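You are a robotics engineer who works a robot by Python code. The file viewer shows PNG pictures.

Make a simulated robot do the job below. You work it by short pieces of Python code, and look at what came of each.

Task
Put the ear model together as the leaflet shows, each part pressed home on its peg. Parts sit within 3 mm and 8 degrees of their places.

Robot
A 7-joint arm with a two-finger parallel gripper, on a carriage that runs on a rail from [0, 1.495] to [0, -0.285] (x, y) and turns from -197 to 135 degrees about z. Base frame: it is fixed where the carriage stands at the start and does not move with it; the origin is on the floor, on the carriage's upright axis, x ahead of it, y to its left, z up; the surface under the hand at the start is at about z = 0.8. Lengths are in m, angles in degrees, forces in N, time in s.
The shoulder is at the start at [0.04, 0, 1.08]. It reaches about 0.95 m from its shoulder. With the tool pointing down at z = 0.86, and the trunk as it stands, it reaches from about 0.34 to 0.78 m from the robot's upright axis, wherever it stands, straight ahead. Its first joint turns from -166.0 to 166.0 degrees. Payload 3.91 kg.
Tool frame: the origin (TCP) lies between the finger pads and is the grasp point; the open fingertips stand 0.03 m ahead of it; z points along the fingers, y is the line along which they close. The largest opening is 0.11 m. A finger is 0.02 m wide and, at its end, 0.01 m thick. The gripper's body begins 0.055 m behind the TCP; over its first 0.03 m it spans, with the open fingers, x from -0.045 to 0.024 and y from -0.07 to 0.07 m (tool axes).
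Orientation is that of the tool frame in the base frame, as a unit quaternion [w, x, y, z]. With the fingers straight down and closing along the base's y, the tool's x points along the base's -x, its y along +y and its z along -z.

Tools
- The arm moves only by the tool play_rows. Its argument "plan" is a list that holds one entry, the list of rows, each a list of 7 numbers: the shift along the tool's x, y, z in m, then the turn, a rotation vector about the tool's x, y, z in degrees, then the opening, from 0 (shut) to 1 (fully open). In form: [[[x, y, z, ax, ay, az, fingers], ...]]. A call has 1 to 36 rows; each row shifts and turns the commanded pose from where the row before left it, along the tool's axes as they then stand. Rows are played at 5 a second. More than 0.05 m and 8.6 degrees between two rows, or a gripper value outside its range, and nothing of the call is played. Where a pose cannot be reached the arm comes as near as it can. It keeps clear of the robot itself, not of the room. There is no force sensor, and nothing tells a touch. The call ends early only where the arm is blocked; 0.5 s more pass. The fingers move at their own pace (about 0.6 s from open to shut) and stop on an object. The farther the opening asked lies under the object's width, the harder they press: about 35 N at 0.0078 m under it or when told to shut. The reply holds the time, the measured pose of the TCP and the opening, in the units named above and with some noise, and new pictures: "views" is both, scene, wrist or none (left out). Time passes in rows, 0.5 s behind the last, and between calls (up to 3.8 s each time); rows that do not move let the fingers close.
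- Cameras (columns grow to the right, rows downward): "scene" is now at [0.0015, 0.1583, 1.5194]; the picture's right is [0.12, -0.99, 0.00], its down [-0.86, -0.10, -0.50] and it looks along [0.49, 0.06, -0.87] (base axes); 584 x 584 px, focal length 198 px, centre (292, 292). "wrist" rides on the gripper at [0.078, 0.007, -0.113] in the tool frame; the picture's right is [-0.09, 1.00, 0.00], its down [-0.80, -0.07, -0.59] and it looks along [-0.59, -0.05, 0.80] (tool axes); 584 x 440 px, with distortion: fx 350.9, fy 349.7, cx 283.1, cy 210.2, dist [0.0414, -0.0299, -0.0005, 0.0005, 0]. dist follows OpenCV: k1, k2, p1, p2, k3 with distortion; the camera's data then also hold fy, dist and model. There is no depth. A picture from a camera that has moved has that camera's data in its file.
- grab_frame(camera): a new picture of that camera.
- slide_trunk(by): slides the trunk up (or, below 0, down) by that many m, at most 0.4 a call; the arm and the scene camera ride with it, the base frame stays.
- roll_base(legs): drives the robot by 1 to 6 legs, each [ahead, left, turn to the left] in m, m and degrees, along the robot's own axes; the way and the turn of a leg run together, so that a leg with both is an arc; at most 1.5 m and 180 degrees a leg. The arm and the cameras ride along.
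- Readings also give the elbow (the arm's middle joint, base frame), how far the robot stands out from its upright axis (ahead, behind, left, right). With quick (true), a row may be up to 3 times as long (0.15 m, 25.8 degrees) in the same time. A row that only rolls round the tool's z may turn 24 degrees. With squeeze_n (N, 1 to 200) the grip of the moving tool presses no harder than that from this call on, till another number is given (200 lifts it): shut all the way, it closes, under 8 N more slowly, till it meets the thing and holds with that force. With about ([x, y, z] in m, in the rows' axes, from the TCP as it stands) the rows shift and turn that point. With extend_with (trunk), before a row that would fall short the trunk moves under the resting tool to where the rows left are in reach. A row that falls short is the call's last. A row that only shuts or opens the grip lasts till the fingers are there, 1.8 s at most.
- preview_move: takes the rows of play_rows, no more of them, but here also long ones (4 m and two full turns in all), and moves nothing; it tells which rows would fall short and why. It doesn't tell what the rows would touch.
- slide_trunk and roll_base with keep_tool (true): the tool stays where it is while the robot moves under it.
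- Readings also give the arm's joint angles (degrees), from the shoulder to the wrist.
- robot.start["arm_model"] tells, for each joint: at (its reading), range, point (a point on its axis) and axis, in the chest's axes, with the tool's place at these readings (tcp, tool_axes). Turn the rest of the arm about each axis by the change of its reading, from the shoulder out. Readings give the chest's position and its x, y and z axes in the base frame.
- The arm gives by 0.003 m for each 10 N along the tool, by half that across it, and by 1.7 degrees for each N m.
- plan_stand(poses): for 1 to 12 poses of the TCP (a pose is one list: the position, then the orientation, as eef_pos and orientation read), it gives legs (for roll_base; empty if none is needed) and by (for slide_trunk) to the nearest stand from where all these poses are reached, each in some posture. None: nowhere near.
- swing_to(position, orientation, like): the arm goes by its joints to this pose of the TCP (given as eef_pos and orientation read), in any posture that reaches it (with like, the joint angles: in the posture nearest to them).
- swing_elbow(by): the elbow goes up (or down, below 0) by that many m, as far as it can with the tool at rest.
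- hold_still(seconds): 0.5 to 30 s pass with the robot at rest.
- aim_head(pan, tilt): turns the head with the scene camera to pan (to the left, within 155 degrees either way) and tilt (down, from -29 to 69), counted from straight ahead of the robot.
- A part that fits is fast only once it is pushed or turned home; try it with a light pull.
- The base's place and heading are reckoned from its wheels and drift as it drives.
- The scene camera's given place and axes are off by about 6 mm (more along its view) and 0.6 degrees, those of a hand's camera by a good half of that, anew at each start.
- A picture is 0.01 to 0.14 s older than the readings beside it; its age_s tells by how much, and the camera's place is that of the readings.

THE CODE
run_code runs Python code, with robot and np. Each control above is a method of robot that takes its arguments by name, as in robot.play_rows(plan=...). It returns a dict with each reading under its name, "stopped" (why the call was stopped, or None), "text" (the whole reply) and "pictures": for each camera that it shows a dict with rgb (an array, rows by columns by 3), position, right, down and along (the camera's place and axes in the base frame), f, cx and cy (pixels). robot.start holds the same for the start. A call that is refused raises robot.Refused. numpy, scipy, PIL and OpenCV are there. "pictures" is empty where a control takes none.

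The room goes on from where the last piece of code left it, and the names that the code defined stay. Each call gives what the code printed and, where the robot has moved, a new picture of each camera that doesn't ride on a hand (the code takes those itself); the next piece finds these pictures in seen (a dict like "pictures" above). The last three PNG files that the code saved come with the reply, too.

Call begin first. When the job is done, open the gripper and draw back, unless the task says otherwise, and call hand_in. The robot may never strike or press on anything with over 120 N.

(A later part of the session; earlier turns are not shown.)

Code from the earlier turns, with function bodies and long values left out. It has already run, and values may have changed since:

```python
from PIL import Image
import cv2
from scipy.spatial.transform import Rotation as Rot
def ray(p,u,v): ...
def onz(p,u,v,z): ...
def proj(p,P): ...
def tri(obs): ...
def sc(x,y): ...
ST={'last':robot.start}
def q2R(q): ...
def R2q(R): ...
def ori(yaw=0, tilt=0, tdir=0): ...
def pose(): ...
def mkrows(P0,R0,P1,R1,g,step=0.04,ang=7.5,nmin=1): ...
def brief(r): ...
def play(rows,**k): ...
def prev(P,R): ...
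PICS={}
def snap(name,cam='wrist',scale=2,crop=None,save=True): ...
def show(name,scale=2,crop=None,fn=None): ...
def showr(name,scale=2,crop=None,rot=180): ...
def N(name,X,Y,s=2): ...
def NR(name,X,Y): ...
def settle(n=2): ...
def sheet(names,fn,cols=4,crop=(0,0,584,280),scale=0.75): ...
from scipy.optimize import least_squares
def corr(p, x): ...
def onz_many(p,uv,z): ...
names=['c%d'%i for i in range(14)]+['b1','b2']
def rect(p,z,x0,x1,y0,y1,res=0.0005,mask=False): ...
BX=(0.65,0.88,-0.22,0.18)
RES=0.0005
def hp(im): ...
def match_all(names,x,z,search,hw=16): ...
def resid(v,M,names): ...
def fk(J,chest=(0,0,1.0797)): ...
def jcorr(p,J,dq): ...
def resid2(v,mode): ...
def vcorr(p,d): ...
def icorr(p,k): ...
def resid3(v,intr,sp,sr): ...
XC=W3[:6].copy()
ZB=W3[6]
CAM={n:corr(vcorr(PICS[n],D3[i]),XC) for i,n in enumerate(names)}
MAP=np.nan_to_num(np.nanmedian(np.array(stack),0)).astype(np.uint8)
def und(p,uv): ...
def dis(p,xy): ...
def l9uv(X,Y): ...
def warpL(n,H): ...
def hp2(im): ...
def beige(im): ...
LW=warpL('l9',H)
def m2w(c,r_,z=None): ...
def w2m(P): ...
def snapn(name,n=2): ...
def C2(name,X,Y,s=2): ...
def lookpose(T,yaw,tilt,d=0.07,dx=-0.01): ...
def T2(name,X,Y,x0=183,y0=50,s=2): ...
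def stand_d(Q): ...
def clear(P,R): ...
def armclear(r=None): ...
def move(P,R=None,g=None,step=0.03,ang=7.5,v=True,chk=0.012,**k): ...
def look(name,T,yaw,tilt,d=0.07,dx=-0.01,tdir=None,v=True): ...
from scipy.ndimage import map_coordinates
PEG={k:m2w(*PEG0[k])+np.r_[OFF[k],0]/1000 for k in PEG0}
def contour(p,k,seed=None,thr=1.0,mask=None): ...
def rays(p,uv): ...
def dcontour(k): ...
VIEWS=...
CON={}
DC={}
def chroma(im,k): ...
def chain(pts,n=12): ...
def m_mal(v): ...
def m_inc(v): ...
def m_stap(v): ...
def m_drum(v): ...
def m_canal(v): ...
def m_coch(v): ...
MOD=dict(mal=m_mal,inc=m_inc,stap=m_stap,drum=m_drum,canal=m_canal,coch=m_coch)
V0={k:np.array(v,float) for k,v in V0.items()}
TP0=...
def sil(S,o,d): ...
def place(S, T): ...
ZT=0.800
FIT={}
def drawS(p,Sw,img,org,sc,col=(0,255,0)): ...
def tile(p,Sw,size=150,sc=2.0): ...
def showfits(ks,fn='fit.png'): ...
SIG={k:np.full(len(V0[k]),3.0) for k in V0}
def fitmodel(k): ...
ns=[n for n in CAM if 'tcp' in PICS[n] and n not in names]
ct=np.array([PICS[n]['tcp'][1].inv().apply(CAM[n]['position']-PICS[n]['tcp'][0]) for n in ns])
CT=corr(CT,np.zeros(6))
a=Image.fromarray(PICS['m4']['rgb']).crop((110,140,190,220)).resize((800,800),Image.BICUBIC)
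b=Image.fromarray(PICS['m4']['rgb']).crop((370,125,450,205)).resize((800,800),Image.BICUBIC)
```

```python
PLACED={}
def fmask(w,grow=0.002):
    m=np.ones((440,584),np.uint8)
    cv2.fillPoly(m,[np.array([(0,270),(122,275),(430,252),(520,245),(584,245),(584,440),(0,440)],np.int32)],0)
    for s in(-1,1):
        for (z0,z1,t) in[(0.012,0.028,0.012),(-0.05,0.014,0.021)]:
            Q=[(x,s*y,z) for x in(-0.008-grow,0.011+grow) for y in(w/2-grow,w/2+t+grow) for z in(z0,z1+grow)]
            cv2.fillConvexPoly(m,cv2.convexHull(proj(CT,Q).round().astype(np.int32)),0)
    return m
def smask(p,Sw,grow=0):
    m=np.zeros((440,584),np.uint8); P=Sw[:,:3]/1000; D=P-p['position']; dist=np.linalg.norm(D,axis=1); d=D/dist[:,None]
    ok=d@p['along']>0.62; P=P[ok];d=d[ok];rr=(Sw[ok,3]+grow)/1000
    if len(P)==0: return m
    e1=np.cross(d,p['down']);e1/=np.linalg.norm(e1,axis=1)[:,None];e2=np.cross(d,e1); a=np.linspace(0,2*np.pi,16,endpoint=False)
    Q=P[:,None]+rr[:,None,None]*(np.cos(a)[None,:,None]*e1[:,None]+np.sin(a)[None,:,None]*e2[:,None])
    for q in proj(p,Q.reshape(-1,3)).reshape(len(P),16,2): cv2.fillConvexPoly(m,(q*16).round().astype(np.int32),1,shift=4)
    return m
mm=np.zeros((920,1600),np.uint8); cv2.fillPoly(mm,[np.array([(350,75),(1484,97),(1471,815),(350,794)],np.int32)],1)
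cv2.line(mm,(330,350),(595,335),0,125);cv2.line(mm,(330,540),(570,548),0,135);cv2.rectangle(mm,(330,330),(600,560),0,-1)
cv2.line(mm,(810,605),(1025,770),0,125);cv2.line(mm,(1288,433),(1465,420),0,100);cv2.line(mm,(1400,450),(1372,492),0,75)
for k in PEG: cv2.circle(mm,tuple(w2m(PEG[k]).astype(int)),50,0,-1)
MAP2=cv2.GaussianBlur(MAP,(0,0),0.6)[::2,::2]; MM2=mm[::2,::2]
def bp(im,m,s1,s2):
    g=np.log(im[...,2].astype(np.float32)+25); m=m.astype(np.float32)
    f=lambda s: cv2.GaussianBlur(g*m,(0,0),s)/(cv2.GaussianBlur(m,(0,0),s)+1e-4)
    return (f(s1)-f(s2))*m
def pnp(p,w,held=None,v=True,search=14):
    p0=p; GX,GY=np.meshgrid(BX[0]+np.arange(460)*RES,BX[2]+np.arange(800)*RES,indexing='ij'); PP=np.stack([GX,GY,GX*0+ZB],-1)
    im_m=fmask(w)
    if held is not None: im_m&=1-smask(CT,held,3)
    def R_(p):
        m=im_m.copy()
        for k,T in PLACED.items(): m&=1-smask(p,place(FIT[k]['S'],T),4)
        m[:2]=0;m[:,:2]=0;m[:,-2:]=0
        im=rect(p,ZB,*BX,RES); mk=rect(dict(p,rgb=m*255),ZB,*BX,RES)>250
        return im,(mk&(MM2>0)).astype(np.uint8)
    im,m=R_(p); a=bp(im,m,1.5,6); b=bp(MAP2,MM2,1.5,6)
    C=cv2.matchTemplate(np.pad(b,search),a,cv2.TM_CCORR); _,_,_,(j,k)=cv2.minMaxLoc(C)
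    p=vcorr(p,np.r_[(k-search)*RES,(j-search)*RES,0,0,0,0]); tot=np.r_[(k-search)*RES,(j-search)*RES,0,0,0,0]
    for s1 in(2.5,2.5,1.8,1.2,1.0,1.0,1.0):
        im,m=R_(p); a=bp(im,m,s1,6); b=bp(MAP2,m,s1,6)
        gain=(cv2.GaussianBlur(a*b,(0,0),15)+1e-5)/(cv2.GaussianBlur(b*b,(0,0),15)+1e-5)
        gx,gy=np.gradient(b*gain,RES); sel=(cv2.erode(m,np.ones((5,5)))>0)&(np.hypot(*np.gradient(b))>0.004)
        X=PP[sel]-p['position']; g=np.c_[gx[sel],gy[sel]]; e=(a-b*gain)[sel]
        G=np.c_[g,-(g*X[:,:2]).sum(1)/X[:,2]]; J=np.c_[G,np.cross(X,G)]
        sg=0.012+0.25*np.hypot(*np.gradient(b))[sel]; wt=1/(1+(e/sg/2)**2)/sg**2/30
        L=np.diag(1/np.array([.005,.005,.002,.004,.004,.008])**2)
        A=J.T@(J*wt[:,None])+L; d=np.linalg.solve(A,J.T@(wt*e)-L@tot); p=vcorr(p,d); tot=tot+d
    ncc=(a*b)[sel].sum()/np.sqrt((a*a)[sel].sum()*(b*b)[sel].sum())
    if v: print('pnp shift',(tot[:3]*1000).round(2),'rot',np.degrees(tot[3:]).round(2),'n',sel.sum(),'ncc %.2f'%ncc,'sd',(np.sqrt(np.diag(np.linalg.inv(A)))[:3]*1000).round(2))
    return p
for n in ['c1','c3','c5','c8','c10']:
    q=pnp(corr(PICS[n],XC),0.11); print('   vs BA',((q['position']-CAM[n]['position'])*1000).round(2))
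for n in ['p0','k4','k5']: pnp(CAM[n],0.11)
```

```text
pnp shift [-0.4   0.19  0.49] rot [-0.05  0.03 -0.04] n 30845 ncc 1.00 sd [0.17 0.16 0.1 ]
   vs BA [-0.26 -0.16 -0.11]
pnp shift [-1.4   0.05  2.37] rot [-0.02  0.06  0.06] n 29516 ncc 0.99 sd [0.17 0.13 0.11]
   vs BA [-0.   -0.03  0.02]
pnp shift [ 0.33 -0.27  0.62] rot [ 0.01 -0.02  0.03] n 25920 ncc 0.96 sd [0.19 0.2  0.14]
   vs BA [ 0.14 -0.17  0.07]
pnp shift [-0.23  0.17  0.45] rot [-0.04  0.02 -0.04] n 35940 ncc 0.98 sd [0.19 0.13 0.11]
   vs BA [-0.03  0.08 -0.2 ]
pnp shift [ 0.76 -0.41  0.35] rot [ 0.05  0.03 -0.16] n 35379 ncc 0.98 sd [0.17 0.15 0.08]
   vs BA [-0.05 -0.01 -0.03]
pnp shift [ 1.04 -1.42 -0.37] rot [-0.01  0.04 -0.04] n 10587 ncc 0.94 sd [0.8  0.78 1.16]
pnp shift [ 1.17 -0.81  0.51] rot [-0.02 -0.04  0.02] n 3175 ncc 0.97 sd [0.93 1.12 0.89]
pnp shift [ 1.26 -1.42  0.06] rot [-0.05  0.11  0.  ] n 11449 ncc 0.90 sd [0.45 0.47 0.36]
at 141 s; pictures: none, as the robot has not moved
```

```python
def Mc(p): return np.stack([p['right'],p['down'],p['along']],1)
def toolof(p):
    R=Rot.from_matrix(Mc(p)@Mc(CT).T); return p['position']-R.apply(CT['position']),R
def mul(A,B): return (A[0]+A[1].apply(B[0]),A[1]*B[1])
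def inv(A): return (-A[1].inv().apply(A[0]),A[1].inv())
def T6(T): return (np.array(T[:3])/1000,Rot.from_rotvec(np.radians([T[4],T[5],0]))*Rot.from_euler('z',T[3],degrees=True))
def to6(A):
    z=A[1].apply([0,0,1]); ax=np.cross([0,0,1],z); s=np.linalg.norm(ax); rv=ax/(s+1e-12)*np.arctan2(s,z[2])
    return np.r_[A[0]*1000,np.degrees((Rot.from_rotvec(rv).inv()*A[1]).as_rotvec()[2]),np.degrees(rv[:2])]
def put(k,A): S=FIT[k]['S']; return np.c_[A[1].apply(S[:,:3])+A[0]*1000,S[:,3]]
def hidden(tool,X,w,g=0.0015):
    # X world points (m): hidden by, or touching, a finger?
    Xt=tool[1].inv().apply(X-tool[0]); h=np.zeros(len(X),bool)
    for t in np.linspace(0,0.5,60):
        Q=Xt+(CT['position']-Xt)*t; ay=np.abs(Q[:,1])
        h|=(Q[:,0]>-0.009-g)&(Q[:,0]<0.011+g)&(ay>w/2-g)&(ay<w/2+np.where(Q[:,2]>0.015,0.011,0.02)+g)&(Q[:,2]<0.028+g)
    return h
def edges(p,k,A,w,rng=4.0,others=()):
    Sw=put(k,A); m=smask(p,Sw); cs,hi=cv2.findContours(m,cv2.RETR_CCOMP,cv2.CHAIN_APPROX_NONE)
    c=np.vstack([c[:,0] for c,h in zip(cs,hi[0]) if h[3]<0 or (k in('canal','stap') and cv2.contourArea(c)>100)]).astype(float)[::2]
    sm=cv2.GaussianBlur(m.astype(np.float32),(0,0),1.8); gy,gx=np.gradient(sm)
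    nn=-np.c_[map_coordinates(gx,c.T[::-1],order=1),map_coordinates(gy,c.T[::-1],order=1)]; nn/=np.linalg.norm(nn,axis=1)[:,None]+1e-9
    d=rays(p,c); D=Sw[:,:3]-p['position']*1000; al=d@D.T; i=(np.sqrt(np.maximum((D*D).sum(1)[None]-al*al,0))-Sw[:,3]).argmin(1)
    X=p['position']+d*al[np.arange(len(d)),i][:,None]/1000
    ok=~hidden(toolof(p),X,w)&(c[:,1]>6)&(c[:,1]<250)&(c[:,0]>6)&(c[:,0]<577)&(A[1].inv().apply(X-A[0])[:,2]>-0.001)
    for S2 in others: ok&=~(map_coordinates(smask(p,S2,1.5),c.T[::-1],order=0)>0)
    c=c[ok];nn=nn[ok]; ts=np.arange(-rng-2,rng+2.01,0.25); f=p['rgb'].astype(np.float32); Q=c[:,None]+ts[None,:,None]*nn[:,None]
    pr=np.stack([map_coordinates(f[...,j],[Q[...,1],Q[...,0]],order=1,mode='nearest') for j in range(3)],-1)
    g=np.linalg.norm(pr[:,10:-6]-pr[:,6:-10],axis=2); tt=ts[8:-8]
    ch=np.clip(chroma(pr,k),0,1.6); cg=np.clip(ch[:,:-16]-ch[:,16:],0,None)
    if ST.get('nochroma'): cg=cg*0+1
    sc=g*(0.15+cg)*np.exp(-(tt/(rng*1.2))**2); j=sc.argmax(1)
    wn=np.abs(tt[None]-tt[j][:,None])<=1.25; gg=g*wn; ww=np.maximum(gg-0.6*gg.max(1,keepdims=True),0); t=(ww*tt).sum(1)/(ww.sum(1)+1e-9)
    ok=(gg.max(1)>8)&(j>0)&(j<len(tt)-1)
    return (c+t[:,None]*nn)[ok]
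def fitpose(k,ps,A0,w,sig=(3,3,1,8,2,2),rngs=(8,5,3,2.5),others=(),v=True,seg=False):
    x0=to6(A0); x=x0.copy(); sig=np.array(sig,float)
    for it,rng in enumerate(rngs):
        if seg and it==0: E=[contour(p,k,proj(p,put(k,A0)[:,:3].mean(0)/1000)[0],mask=fmask(w,0))[0] for p in ps]
        else: E=[edges(p,k,T6(x),w,rng,others) for p in ps]
        Rs=[rays(p,e) for p,e in zip(ps,E)]
        def f(x):
            Sw=put(k,T6(x)); a=np.concatenate([sil(Sw,p['position']*1000,d) for p,d in zip(ps,Rs)])/0.3
            a=np.sign(a)*np.sqrt(2*(np.sqrt(1+a*a)-1)) if it<2 else np.sign(a)*np.sqrt(np.log1p(a*a))
            return np.r_[a/2,(x-x0)/sig]
        s=least_squares(f,x,max_nfev=20); x=s.x
    e=np.concatenate([sil(put(k,T6(x)),p['position']*1000,d) for p,d in zip(ps,Rs)])
    if v: print(k,'pose',x.round(1),'d',(x-x0).round(1),'sd',np.sqrt(np.diag(np.linalg.inv(s.jac.T@s.jac))).round(1),'n',len(e),'mad %.2f'%np.median(np.abs(e)))
    return T6(x)
def rel(cur,des,g=None,step=0.02,ang=6,nmin=1,**k):
    if g is not None: ST['g']=g
    return play(mkrows(cur[0],cur[1],des[0],des[1],ST['g'],step,ang,nmin),**k)
def vis(items,fn='v.png',size=220,sc=2.4):
    Image.fromarray(np.hstack([tile(p,S,size,sc) for p,S in items])).save(fn)
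def grip(w): 
    ST['g']=float(np.clip(w/0.11,0,1)); r=play([[0,0,0,0,0,0,ST['g']]]); r=settle(2); print('grip',r['gripper_width']); return r
TIP=0.028
def graspT(xyz,yaw,tilt=0,tdir=0):
    R=ori(yaw,tilt,tdir); return (np.array(xyz)/1000-R.apply([0,0,TIP]),R)
TAB={k:T6(FIT[k]['T']) for k in FIT}
G=dict(coch=graspT([-1.2,-3,3.7],0,12,0))
move([0.66,0.36,0.97],ori(0))
r=robot.roll_base(legs=[[0,-0.228,0]]); ST['last']=r; brief(r); print(r['robot x, y, heading'],armclear())
Pg,Rg=mul(TAB['coch'],G['coch']); print(Pg,Rg.as_euler('xyz',degrees=True),clear(Pg,Rg))
move(Pg+[0.02,0,0.1],ori(75))
move(Pg+[0,0,0.04],Rg); settle(1); snapn('g0')
A=fitpose('coch',[CAM['g0']],TAB['coch'],0.11,sig=(5,5,1,8,.3,.3))
vis([(CAM['g0'],put('coch',A))])
```

```text
t 142.2 err [ 0.5  0.3 -1.5] w 0.11 J [5.1, 50.0, 12.6, 78.2, -11.9, 53.1, 10.5] clr hand 0.184 arm 0.137 
t 144.0 pos [0.6626, 0.1356, 0.969] q [-0.001, -0.001, 1.0, 0.001] w 0.11 J [5.0, 50.1, 12.6, 78.1, -11.9, 53.2, 10.5] elb [0.3555, 0.0841, 1.3591] stopped None
[0.0012, 0.1026, 0.2] 0.09607142857142853
[0.6131 0.1438 0.831 ] [-179.9542   12.4324  -38.922 ] 0.020998216692989423
t 147.0 err [-1.4  0.9  0.9] w 0.11 J [14.1, 52.5, 27.5, 86.1, -29.2, 48.7, -50.9] clr hand 0.072 arm 0.091 
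t 149.3 err [-0.9 -0.5 -0.8] w 0.11 J [25.8, 67.5, 44.8, 81.2, -39.6, 58.3, -115.4] clr hand 0.040 arm 0.056 
coch pose [607.  145.4 801.  142.8   0.5   0.4] d [ 1.4 -0.6  1.   1.8  0.2  0.1] sd [0.2 0.2 0.4 0.6 0.3 0.3] n 148 mad 0.17
at 150 s; pictures: scene, v.png
```

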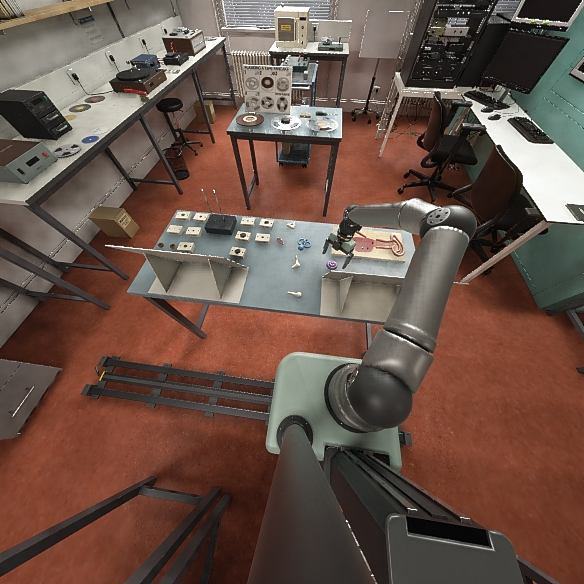

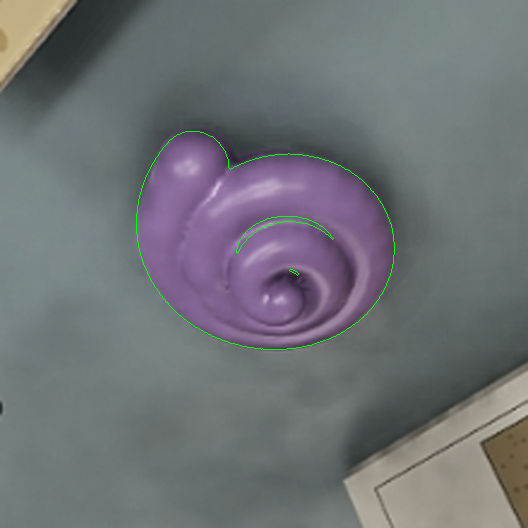

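```python
r=robot.swing_elbow(by=0.06); ST['last']=r; brief(r); print(armclear())
grip(0.082); snapn('g1')
A=fitpose('coch',[CAM['g1']],A,0.082,sig=(5,5,1,8,.3,.3))
des=mul(A,G['coch']); rel(toolof(CAM['g1']),(des[0]+[0,0,0.012],des[1])); settle(1); snapn('g2'); print(armclear())
A=fitpose('coch',[CAM['g2']],A,0.082,sig=(5,5,1,8,.3,.3))
print('tool in part',to6(mul(inv(A),toolof(CAM['g2'])))[:3],G['coch'][0],pose()[0],toolof(CAM['g2'])[0])
vis([(CAM['g2'],put('coch',A))],size=260)
```

```text
t 150.9 pos [0.6122, 0.1428, 0.8698] q [-0.038, 0.938, -0.33, -0.102] w 0.11 J [9.6, 58.9, 16.4, 81.2, -7.7, 51.0, -135.3] elb [0.3818, 0.0584, 1.3084] stopped None
0.07462857142857143
grip 0.0821
coch pose [606.3 145.5 801.9 142.7   0.7   0.5] d [-0.6  0.1  0.9 -0.2  0.2  0.1] sd [0.2 0.2 0.4 0.7 0.3 0.3] n 145 mad 0.16
0.06725714285714285
coch pose [607.2 145.  800.7 141.9   0.7   0.5] d [ 0.8 -0.5 -1.2 -0.8  0.1  0. ] sd [0.3 0.2 0.4 0.7 0.3 0.3] n 151 mad 0.16
tool in part [-6.3989 -3.5673 43.0645] [-0.007  -0.003   0.0311] [0.6136 0.1435 0.8444] [0.6148 0.1433 0.8436]
at 153 s; pictures: scene, v.png
```

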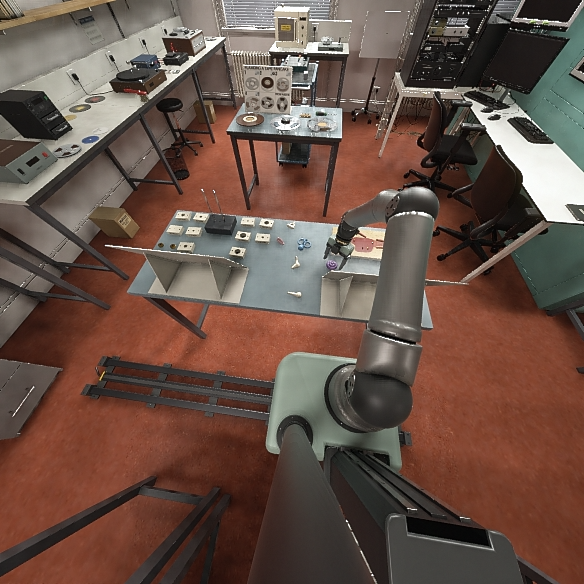

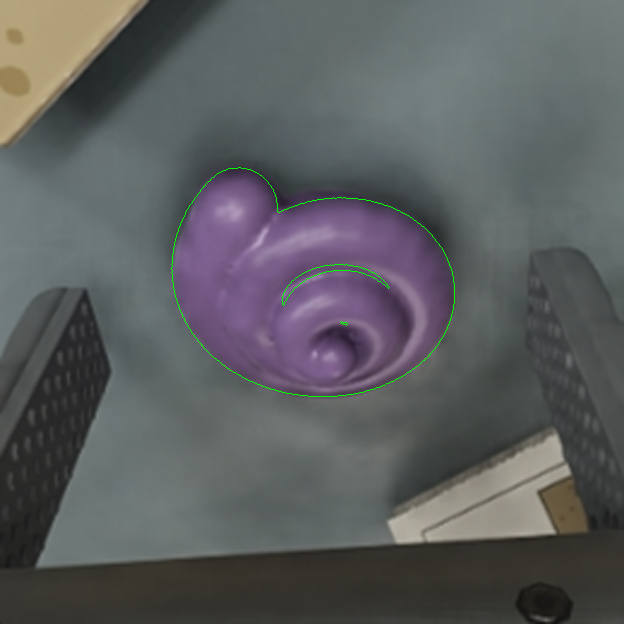

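```python
def flat(A,z=None):
    x=to6(A); x[4:]=0
    if z is not None: x[2]=z*1000
    return T6(x)
SF=(5,5,1,8,.15,.15)
A=fitpose('coch',[CAM['g2']],flat(A,0.8003),0.082,sig=SF)
rel(toolof(CAM['g2']),mul(flat(A),G['coch']),step=0.005); grip(0.066); snapn('g3')
A3=fitpose('coch',[CAM['g3']],flat(A,0.8003),0.066,sig=SF); print('pre',to6(mul(inv(A3),toolof(CAM['g3'])))[:3],pose()[0])
r=grip(0.056); r=grip(0.0); w=r['gripper_width']; snapn('g4')
pre=mul(toolof(CAM['g4']),mul(inv(toolof(CAM['g3'])),A3))
A4=fitpose('coch',[CAM['g4']],pre,w,sig=(3,3,.5,8,1.5,1.5))
play([[*pose()[1].inv().apply([0,0,0.01]),0,0,0,0]]*4); settle(1); snapn('g5')
pre=mul(toolof(CAM['g5']),mul(inv(toolof(CAM['g4'])),A4))
A5=fitpose('coch',[CAM['g5']],pre,w,sig=(2,2,.5,4,1.5,1.5)); print(ST['last']['gripper_width'])
vis([(CAM['g3'],put('coch',A3)),(CAM['g4'],put('coch',A4)),(CAM['g5'],put('coch',A5))],size=200,sc=2.6)
```

```text
coch pose [607.2 144.8 800.9 142.    0.1   0. ] d [ 0.1 -0.1  0.6  0.1  0.1  0. ] sd [0.3 0.2 0.3 0.7 0.1 0.1] n 153 mad 0.22
grip 0.0659
coch pose [606.6 145.5 801.2 142.1   0.1   0. ] d [-0.6  0.7  0.9  0.   0.1  0. ] sd [0.3 0.2 0.3 0.7 0.1 0.1] n 160 mad 0.19
pre [-6.4128 -2.7083 31.0011] [0.6137 0.1442 0.8333]
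grip 0.0564
grip 0.0553
coch pose [605.9 145.5 800.8 142.1   0.5   0.8] d [-0.6  0.1 -0.3  0.1  0.4  0.8] sd [0.3 0.3 0.4 0.7 0.5 0.6] n 131 mad 0.18
coch pose [605.3 144.7 841.1 140.9   0.4   0.7] d [-0.  -0.   0.  -1.1 -0.  -0.6] sd [0.3 0.3 0.4 0.7 0.5 0.8] n 125 mad 0.18
0.0553
at 159 s; pictures: scene, v.png
```

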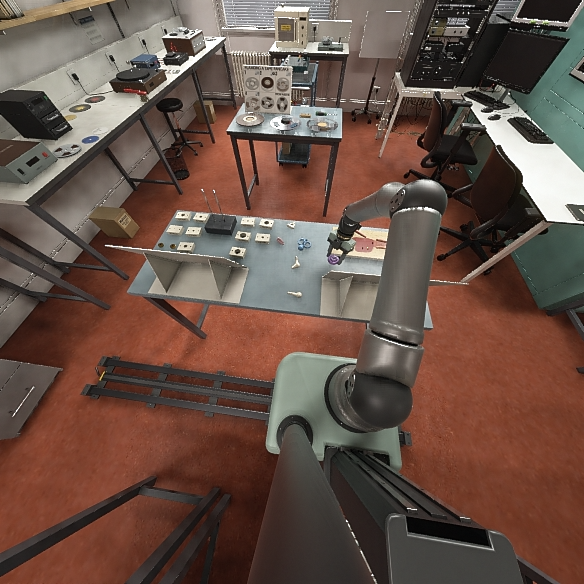

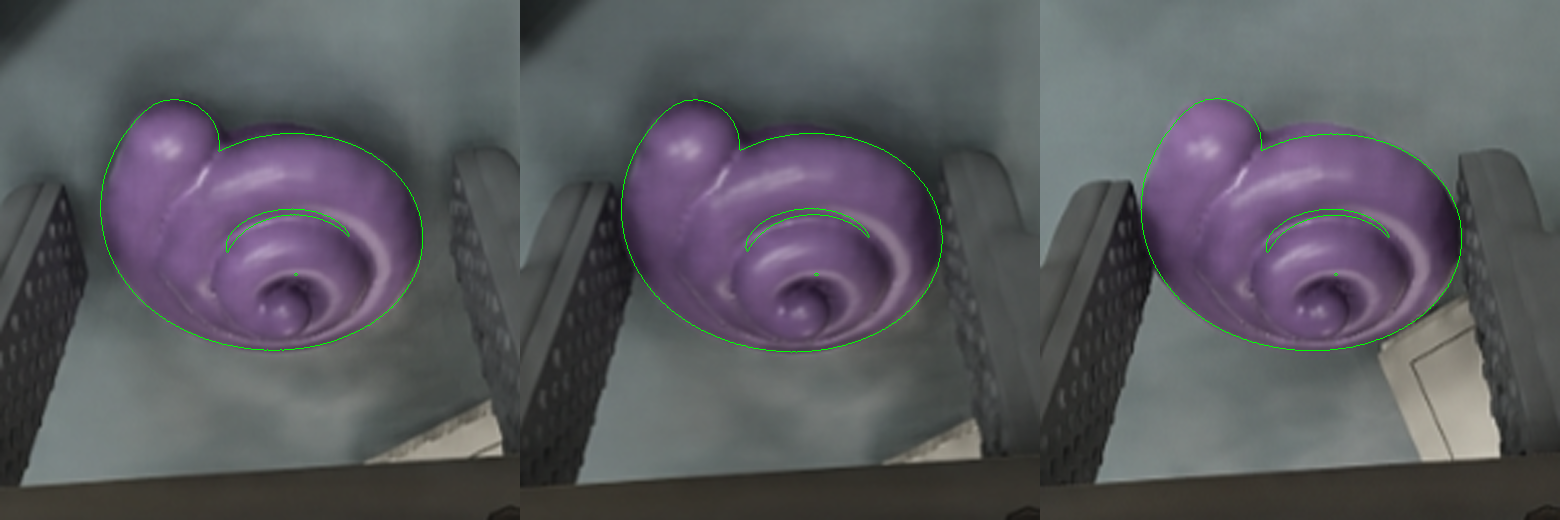

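```python
HAND=mul(inv(toolof(CAM['g5'])),A5); K='coch'
def goal(k,dz=0,dx=0,dy=0,dyaw=0): return (PEG[k]+np.array([dx,dy,dz])/1000,Rot.from_euler('z',dyaw,degrees=True))
def toolgoal(k,**kw): return mul(goal(k,**kw),inv(HAND))
Pt,Rt=toolgoal(K,dz=25); print(Pt)
move([0.66,0.14,0.92],ori(110,5,110))
move([0.72,0.10,0.92],Rt)
prev(Pt,Rt); prev(Pt-[0,0,0.03],Rt)
move(Pt+[0,0,0.02],Rt)
r=robot.swing_elbow(by=0.03); ST['last']=r; print(r['joint angles'],armclear())
def where(name,k,refit=True,v=True):
    snapn(name); w=ST['last']['gripper_width']
    p=CAM[name]=pnp(CAM[name],w,put(k,HAND),v=v); tl=toolof(p); A=mul(tl,HAND)
    e=to6(A)-np.r_[PEG[k]*1000,0,0,0]; print(name,'part-goal (rigid)',e.round(1),'w',w,'arm %.3f'%armclear())
    if refit:
        B=fitpose(k,[p],A,w,sig=(1.5,1.5,1,3,2,2),rngs=(5,3,2.5),others=[place(FIT[j]['S'],T) for j,T in PLACED.items()],v=False)
        print('   refit',(to6(B)-np.r_[PEG[k]*1000,0,0,0]).round(1)); ST['B']=B
    ST['tl']=tl; return tl
tl=where('h0',K)
rel(tl,toolgoal(K,dz=20)); settle(1); tl=where('h1',K)
def pegS(k): return np.array([[PEG[k][0]*1000+dx,PEG[k][1]*1000,ZB*1000+dz,2.5] for dx in(-2,0,2) for dz in(1,4)])
def view(n,k,fn='v.png',sc=2.4):
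    im=cv2.resize(CAM[n]['rgb'][:270,60:520],None,fx=sc,fy=sc,interpolation=cv2.INTER_CUBIC)
    drawS(CAM[n],put(k,mul(toolof(CAM[n]),HAND)),im,np.array([60,0]),sc); drawS(CAM[n],pegS(k),im,np.array([60,0]),sc,(255,255,0)); Image.fromarray(im).save(fn)
view('h0',K,'v0.png'); view('h1',K)
```

```text
[0.7937 0.0884 0.8785]
t 160.5 err [ 0.4 -2.4 -0.7] w 0.0553 J [3.8, 54.9, 8.7, 77.2, -2.8, 49.6, -106.9] clr hand 0.048 arm 0.086 
t 163.9 err [-1.2  0.3 -1.5] w 0.0553 J [-10.2, 58.1, -18.5, 73.5, 24.2, 40.3, -16.0] clr hand 0.094 arm 0.077 
every row is in reach
every row is in reach
t 164.9 err [ 2.1  0.6 -1.2] w 0.0553 J [-5.4, 73.8, -19.2, 43.0, 22.6, 54.4, -11.2] clr hand 0.148 arm 0.035 
[-1.7, 72.9, -8.7, 43.3, 10.6, 53.1, -6.7] 0.03888571428571436
pnp shift [-0.4  -1.38 -0.01] rot [ 0.05 -0.01 -0.01] n 17016 ncc 0.73 sd [0.44 0.37 0.32]
h0 part-goal (rigid) [ 1.7 -1.4 45.3  0.3 -0.3  0.1] w 0.0553 arm 0.039
   refit [ 2.2 -1.6 45.   0.2 -0.4 -1.2]
pnp shift [ 0.45 -0.3  -0.7 ] rot [-0.03 -0.01  0.01] n 13737 ncc 0.80 sd [0.3  0.27 0.23]
h1 part-goal (rigid) [-0.7  0.3 20.2 -0.2  0.2  0.2] w 0.0553 arm 0.031
   refit [-0.5  0.1 19.9 -0.6 -0.3 -0.8]
at 167 s; pictures: scene, v0.png, v.png
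```

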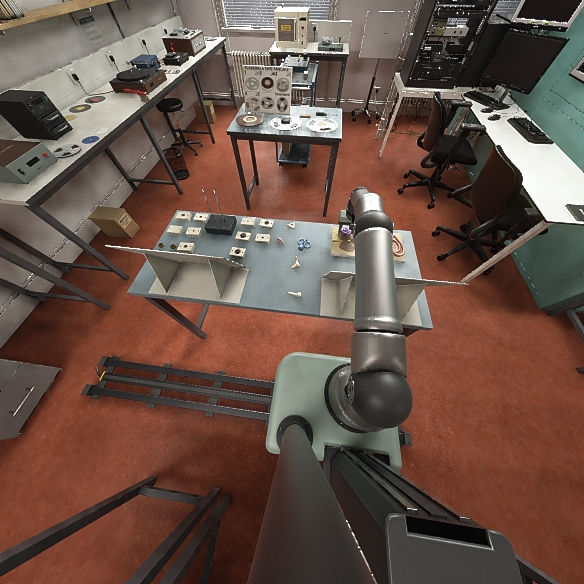

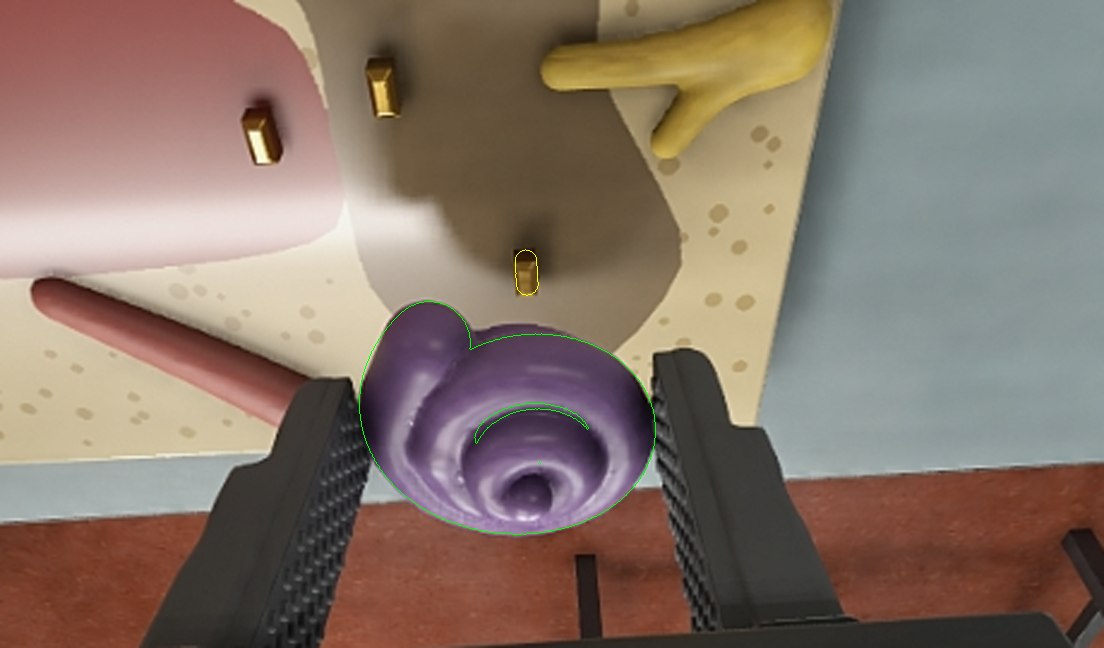

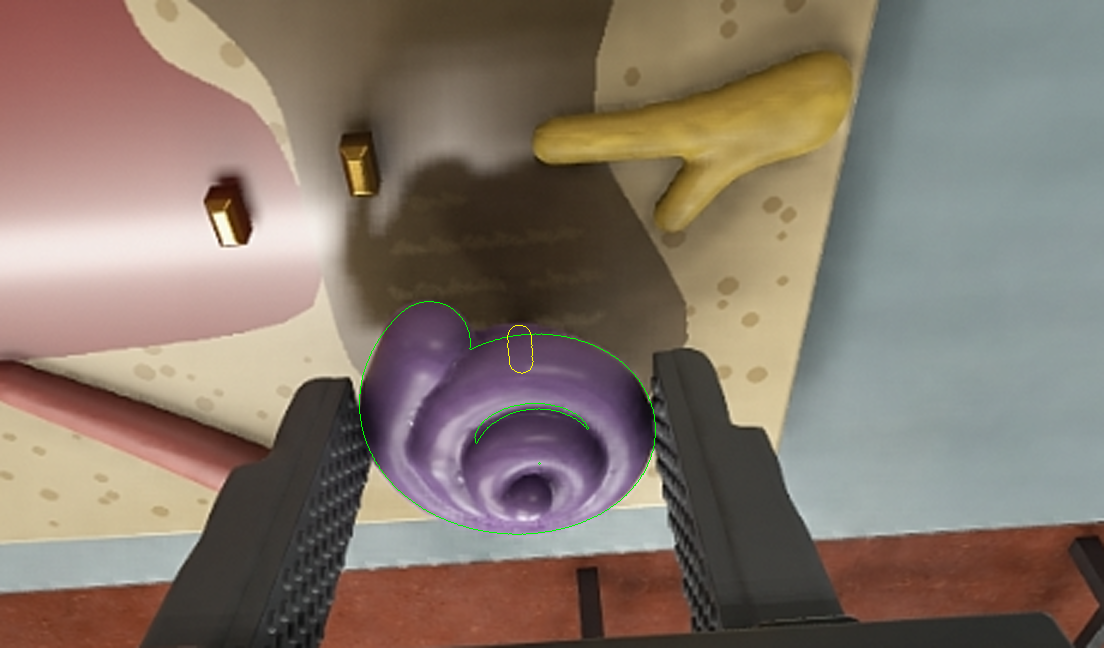

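```python
rel(tl,toolgoal(K,dz=9),step=0.005); settle(1); tl=where('h2',K)
rel(tl,toolgoal(K,dz=8),step=0.005); settle(1); tl=where('h3',K)
def shift(d,n=1,g=None):
    if g is not None: ST['g']=g
    dt=pose()[1].inv().apply(np.array(d)/1000)/n
    r=play([[*map(float,dt),0,0,0,ST['g']]]*n); return settle(1)
shift([0,0,-4],3); tl=where('h4',K)
view('h4',K)
```

```text
pnp shift [-0.04 -0.27  0.6 ] rot [-0.01 -0.09  0.09] n 12292 ncc 0.79 sd [0.26 0.23 0.21]
h2 part-goal (rigid) [ 0.2  0.3  8.8 -0.2  0.3 -0.2] w 0.0553 arm 0.029
   refit [ 0.4  0.1  8.6 -0.7 -0.5 -1.1]
pnp shift [ 0.35 -1.97  0.21] rot [-0.03 -0.02 -0.01] n 12092 ncc 0.79 sd [0.26 0.23 0.21]
h3 part-goal (rigid) [ 0.1  0.3  7.7  0.3 -0.2 -0.2] w 0.0553 arm 0.031
   refit [ 0.4  0.1  7.5 -0.2 -1.  -1.2]
pnp shift [-0.03  0.44  1.24] rot [-0.01 -0.01  0.  ] n 11754 ncc 0.78 sd [0.25 0.23 0.21]
h4 part-goal (rigid) [-0.3  0.1  5.2  0.3 -0.1 -0.2] w 0.0553 arm 0.028
   refit [-0.  -0.   4.9 -0.4 -1.1 -0.9]
at 170 s; pictures: scene, v.png
```

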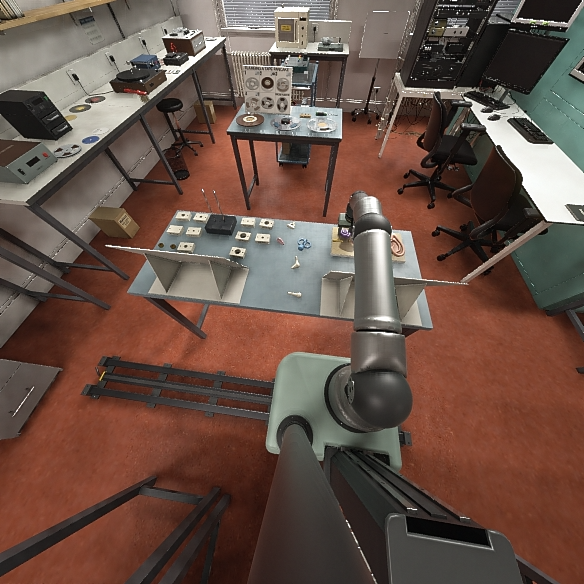

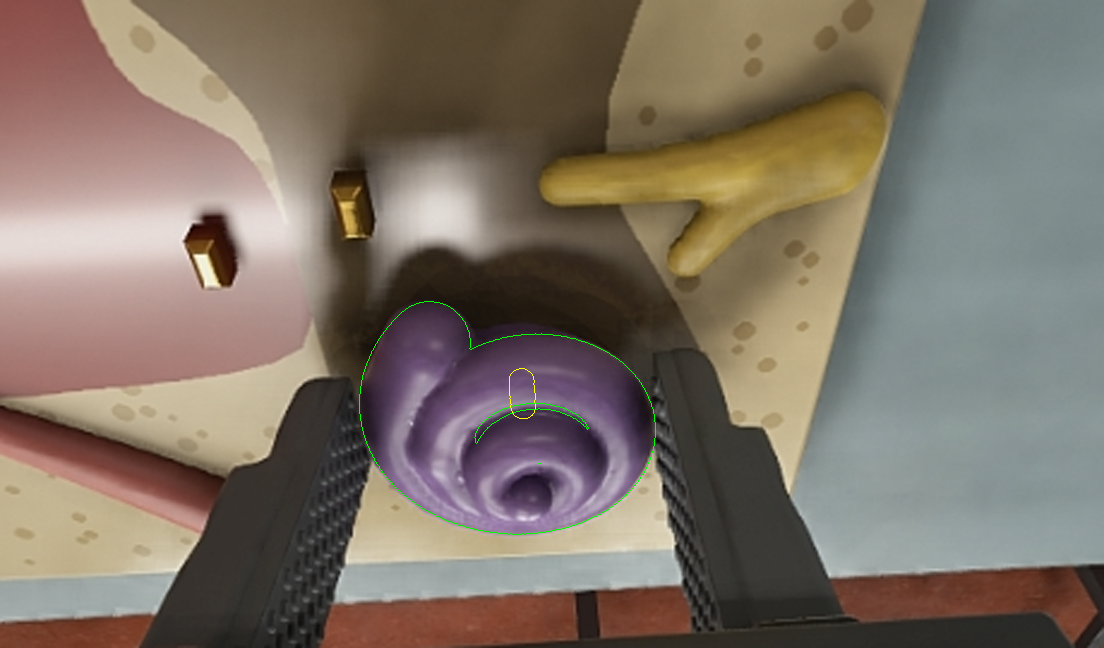

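```python
for i in range(3):
    shift([0,0,-2],2); tl=where('h5',K,v=False)
view('h5',K)
```

```text
h5 part-goal (rigid) [-0.5  0.2  2.   0.3 -0.2 -0.2] w 0.0553 arm 0.028
   refit [-0.1  0.   1.6 -0.4 -1.2 -0.7]
h5 part-goal (rigid) [-0.6  0.2  0.1  0.3 -0.2 -0.2] w 0.0553 arm 0.027
   refit [-0.2  0.2 -0.1 -0.6 -1.5 -0.3]
h5 part-goal (rigid) [-0.7  0.4 -0.1  0.3 -0.4 -0.2] w 0.0553 arm 0.027
   refit [-0.3  0.3 -0.4 -0.6 -1.7 -0.6]
at 173 s; pictures: scene, v.png
```

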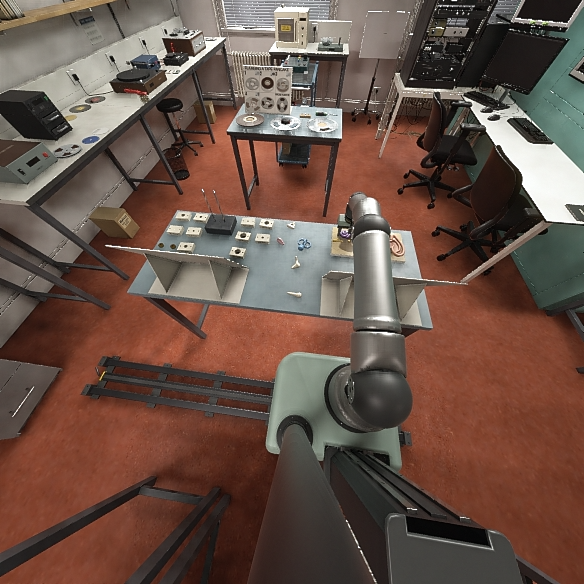

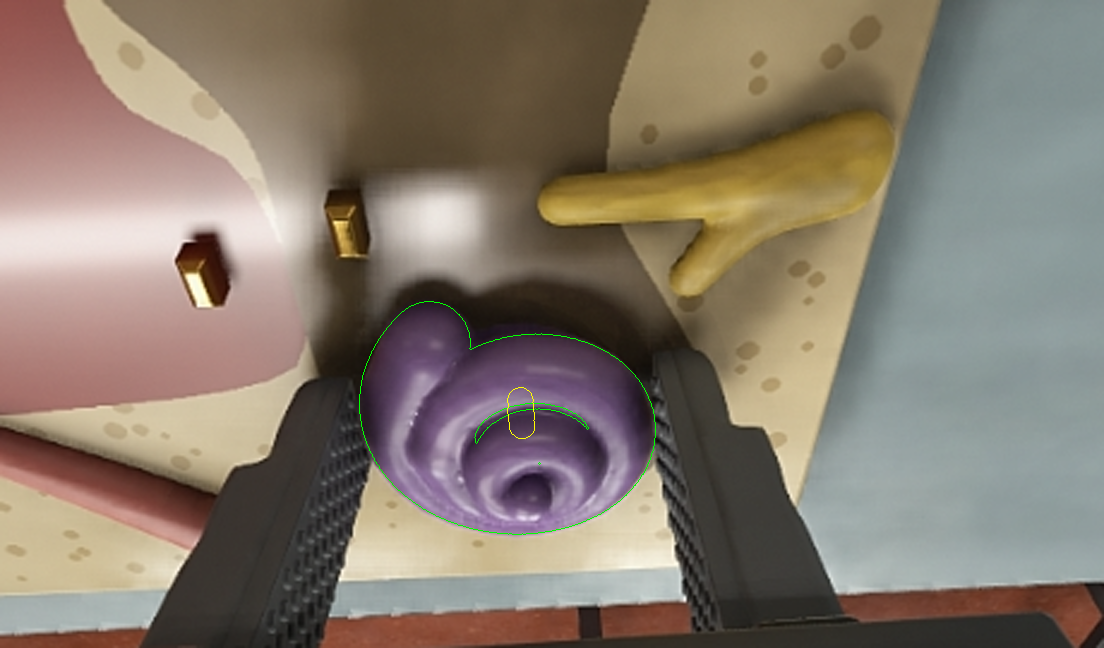

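```python
for i in range(2):
    shift([0,0,-2.5],2); tl=where('h5',K,v=False)
settle(2)
shift([0,0,7.3],4); tl=where('h6',K,v=False)
shift([0,0,1.5],2); tl=where('h6',K)
shift([0,0,1.0],2); tl=where('h6',K)
view('h6',K)
```

```text
h5 part-goal (rigid) [-0.7  0.4 -0.1  0.3 -0.4 -0.2] w 0.0553 arm 0.027
   refit [-0.3  0.3 -0.4 -0.5 -1.5 -0.8]
h5 part-goal (rigid) [-0.7  0.4 -0.2  0.3 -0.4 -0.5] w 0.0553 arm 0.027
   refit [-0.2  0.3 -0.5 -0.6 -1.6 -0.9]
h6 part-goal (rigid) [-0.7  0.4 -0.2  0.3 -0.4 -0.1] w 0.0553 arm 0.026
   refit [-0.4  0.3 -0.3 -0.7 -1.6 -0.7]
pnp shift [ 0.32 -1.17  0.34] rot [ 0.   -0.07  0.  ] n 10764 ncc 0.78 sd [0.22 0.2  0.2 ]
h6 part-goal (rigid) [-0.7  0.4 -0.2  0.4 -0.4  0.2] w 0.0553 arm 0.025
   refit [-0.4  0.3 -0.3 -0.6 -1.6 -0.6]
pnp shift [ 0.41 -1.01  0.37] rot [-0.01 -0.05 -0.01] n 10766 ncc 0.77 sd [0.22 0.2  0.2 ]
h6 part-goal (rigid) [-0.7  0.4 -0.2  0.4 -0.4  0.3] w 0.0553 arm 0.025
   refit [-0.4  0.3 -0.3 -0.8 -1.7 -0.5]
at 178 s; pictures: scene, v.png
```

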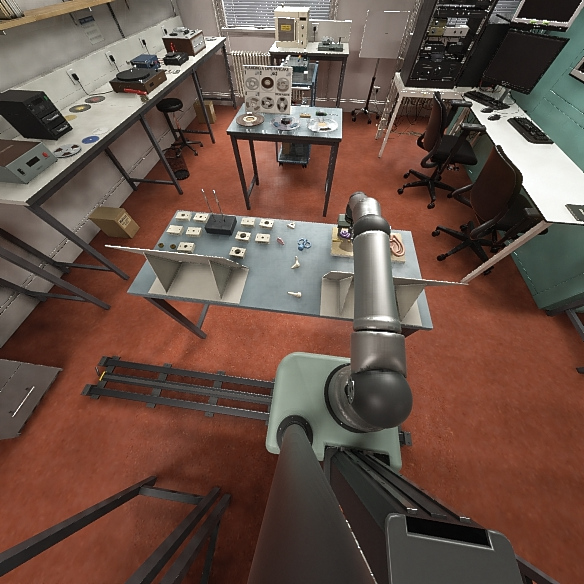

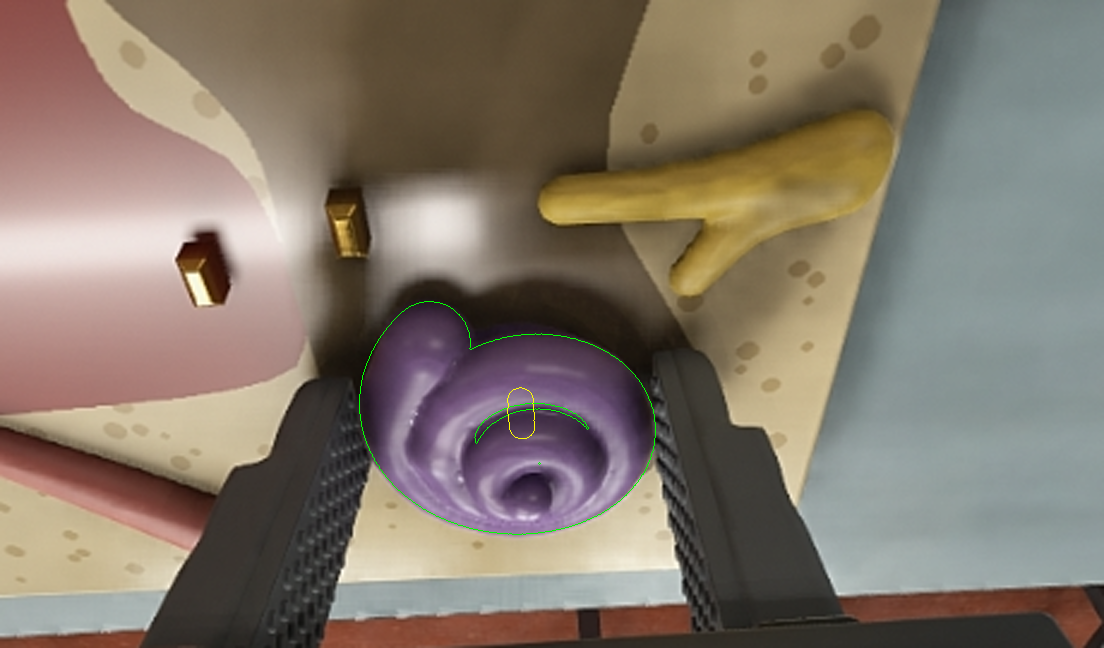

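```python
shift([0,0,-6.5],3); shift([0,0,3.5],2)
grip(0.068); shift([0,0,35],4); snapn('h7')
PLACED['coch']=np.r_[PEG['coch']*1000,0,0,0]
def check(name,ks,sc=2.4,fn='v.png'):
    w=PICS[name]['w']; p=CAM[name]=pnp(CAM[name],w); im=cv2.resize(p['rgb'][:270,60:520],None,fx=sc,fy=sc,interpolation=cv2.INTER_CUBIC)
    for k in ks:
        oth=[place(FIT[j]['S'],T) for j,T in PLACED.items() if j!=k]
        B=fitpose(k,[p],goal(k),w,sig=(2,2,2,4,2,2),rngs=(5,3,2.5),others=oth,v=False); print(k,'off goal',(to6(B)-np.r_[PEG[k]*1000,0,0,0]).round(1))
        drawS(p,put(k,goal(k)),im,np.array([60,0]),sc)
    Image.fromarray(im).save(fn)
check('h7',['coch'])
```

```text
grip 0.0683
pnp shift [ 0.71 -1.19  0.83] rot [-0.08 -0.07  0.02] n 14920 ncc 0.79 sd [0.31 0.3  0.26]
coch off goal [-0.2  0.1 -0.4 -0.1 -0.8 -1.6]
at 183 s; pictures: scene, v.png
```

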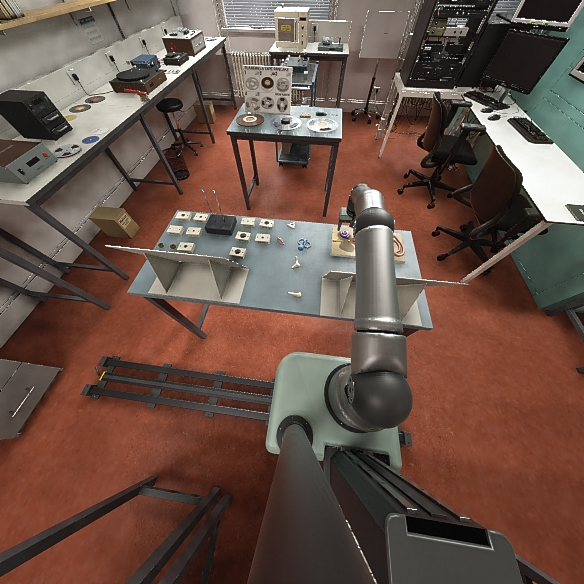

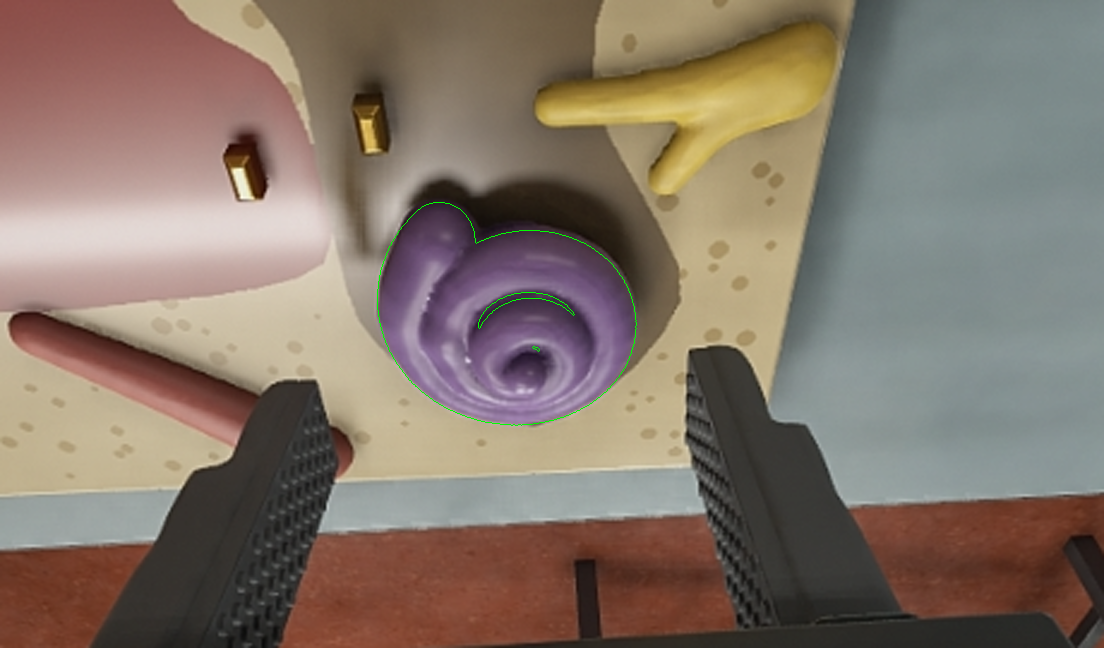

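```python
FIX=np.vstack([chain([[*(m2w(1288,433)[:2]*1000),ZB*1000+4,4],[*(m2w(1400,432)[:2]*1000),ZB*1000+5,5.5],[*(m2w(1462,420)[:2]*1000),ZB*1000+6,7.5]],20),
 chain([[*(m2w(812,603)[:2]*1000),ZB*1000+5,5.5],[*(m2w(1022,765)[:2]*1000),ZB*1000+7,8.5]],40),
 chain([[*(m2w(450,342)[:2]*1000),ZB*1000+6,7],[*(m2w(597,336)[:2]*1000),ZB*1000+6,7]],30),chain([[*(m2w(450,520)[:2]*1000),ZB*1000+6,7],[*(m2w(578,550)[:2]*1000),ZB*1000+6,7]],30)])
def fclear(tool,w,S):
    Q=tool[1].inv().apply(S[:,:3]-tool[0]*1000); out=[]
    for s in(-1,1):
        d=[]
        for (z0,z1,t) in[(13,28,10.5),(-55,14,19)]:
            lo=np.array([-9,w/2,z0]);hi=np.array([10.7,w/2+t,z1]); q=Q*[1,s,1]
            d.append((np.linalg.norm(np.maximum(np.maximum(lo-q,q-hi),0),axis=1)-S[:,3]).min())
        out.append(min(d))
    return np.round(out,1)
def report(k,Gk,ws,others):
    tl=mul(goal(k),Gk)
    for w in ws: print(k,'w',w,'self',fclear(tl,w,put(k,goal(k))),'fix',fclear(tl,w,FIX),*[(j,fclear(tl,w,put(j,goal(j))).tolist()) for j in others])
for x,yaw in[(3,0),(3,5),(2,8),(2,0)]:
    print(x,yaw); report('canal',graspT([x,0,3.2],yaw,8,yaw),[28.6,34,38],['coch'])
move([0.70,0.09,0.94],ori(0))
r=robot.roll_base(legs=[[0,0.23,0]]); ST['last']=r; brief(r); print(r['robot x, y, heading'])
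```

```text
3 0
canal w 28.6 self [-0.   0.1] fix [44.9  5.8] ('coch', [17.8, 4.9])
canal w 34 self [2.7 1.5] fix [47.6  3.1] ('coch', [20.0, 6.2])
canal w 38 self [4.7 1.5] fix [49.6  1.1] ('coch', [21.6, 7.4])
3 5
canal w 28.6 self [ 0.2 -0.6] fix [45.   5.9] ('coch', [16.4, 6.4])
canal w 34 self [ 2.9 -0.8] fix [47.7  3.2] ('coch', [18.5, 7.9])
canal w 38 self [ 4.9 -0.9] fix [47.5  1.2] ('coch', [20.0, 9.2])
2 8
canal w 28.6 self [ 0.2 -2.6] fix [44.8  5.7] ('coch', [16.2, 8.2])
canal w 34 self [ 2.9 -3.2] fix [47.5  3. ] ('coch', [18.1, 9.7])
canal w 38 self [ 4.9 -3.3] fix [47.1  1. ] ('coch', [19.6, 11.0])
2 0
canal w 28.6 self [-0.   0.1] fix [44.9  5.8] ('coch', [18.4, 5.8])
canal w 34 self [2.7 0.5] fix [47.6  3.1] ('coch', [20.6, 7.1])
canal w 38 self [4.7 0.5] fix [49.6  1.1] ('coch', [22.2, 8.2])
t 183.8 err [-0.2 -0.7  1.2] w 0.0683 J [-3.3, 57.8, -8.9, 66.9, 9.3, 55.9, -6.2] clr hand 0.165 arm 0.080 
t 185.7 pos [0.7003, 0.319, 0.9408] q [0.0, 0.002, 1.0, 0.001] w 0.0683 J [-3.3, 57.9, -8.9, 66.7, 9.3, 56.1, -6.2] elb [0.3817, 0.3445, 1.3161] stopped None
[0.0002, 0.3301, 0.2]
at 186 s; pictures: scene
```

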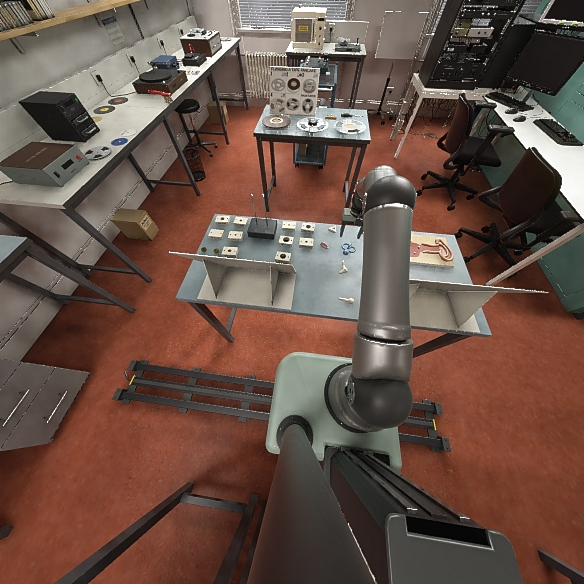

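```python
G['canal']=graspT([3.3,0,3.2],-3,8,-3); report('canal',G['canal'],[28.6,35],['coch'])
def hover(k,w,h=0.04):
    Pg,Rg=mul(TAB[k],G[k]); move(Pg+[0,0,h+0.03],Rg,g=w/0.11); move(Pg+[0,0,h],Rg); settle(1); snapn('g0')
    A=fitpose(k,[CAM['g0']],flat(TAB[k],0.8003),w,sig=SF); vis([(CAM['g0'],put(k,A))]); return A
move([0.70,0.31,0.94],ori(85))
A=hover('canal',0.05)
```

```text
canal w 28.6 self [-0.2  0.2] fix [44.7  5.6] ('coch', [18.5, 3.8])
canal w 35 self [3. 3.] fix [47.9  2.4] ('coch', [21.1, 5.3])
t 189.0 err [-1.1 -1.8 -1. ] w 0.0683 J [7.5, 58.2, 9.9, 66.5, -10.2, 56.2, -81.3] clr hand 0.174 arm 0.119 
t 191.8 err [ 2.3 -0.5 -1.2] w 0.0507 J [14.8, 68.9, 27.3, 56.3, -25.9, 68.0, -157.9] clr hand 0.149 arm 0.087 
t 192.4 err [-2.3  0.4  0.8] w 0.0507 J [14.6, 71.1, 26.7, 56.5, -26.4, 65.6, -157.6] clr hand 0.146 arm 0.084 
canal pose [697.7 309.5 798.9 170.3  -0.    0. ] d [ 0.3 -0.3 -1.4 -0.3 -0.   0. ] sd [0.2 0.1 0.3 0.2 0.1 0.1] n 343 mad 0.25
at 193 s; pictures: scene, v.png
```

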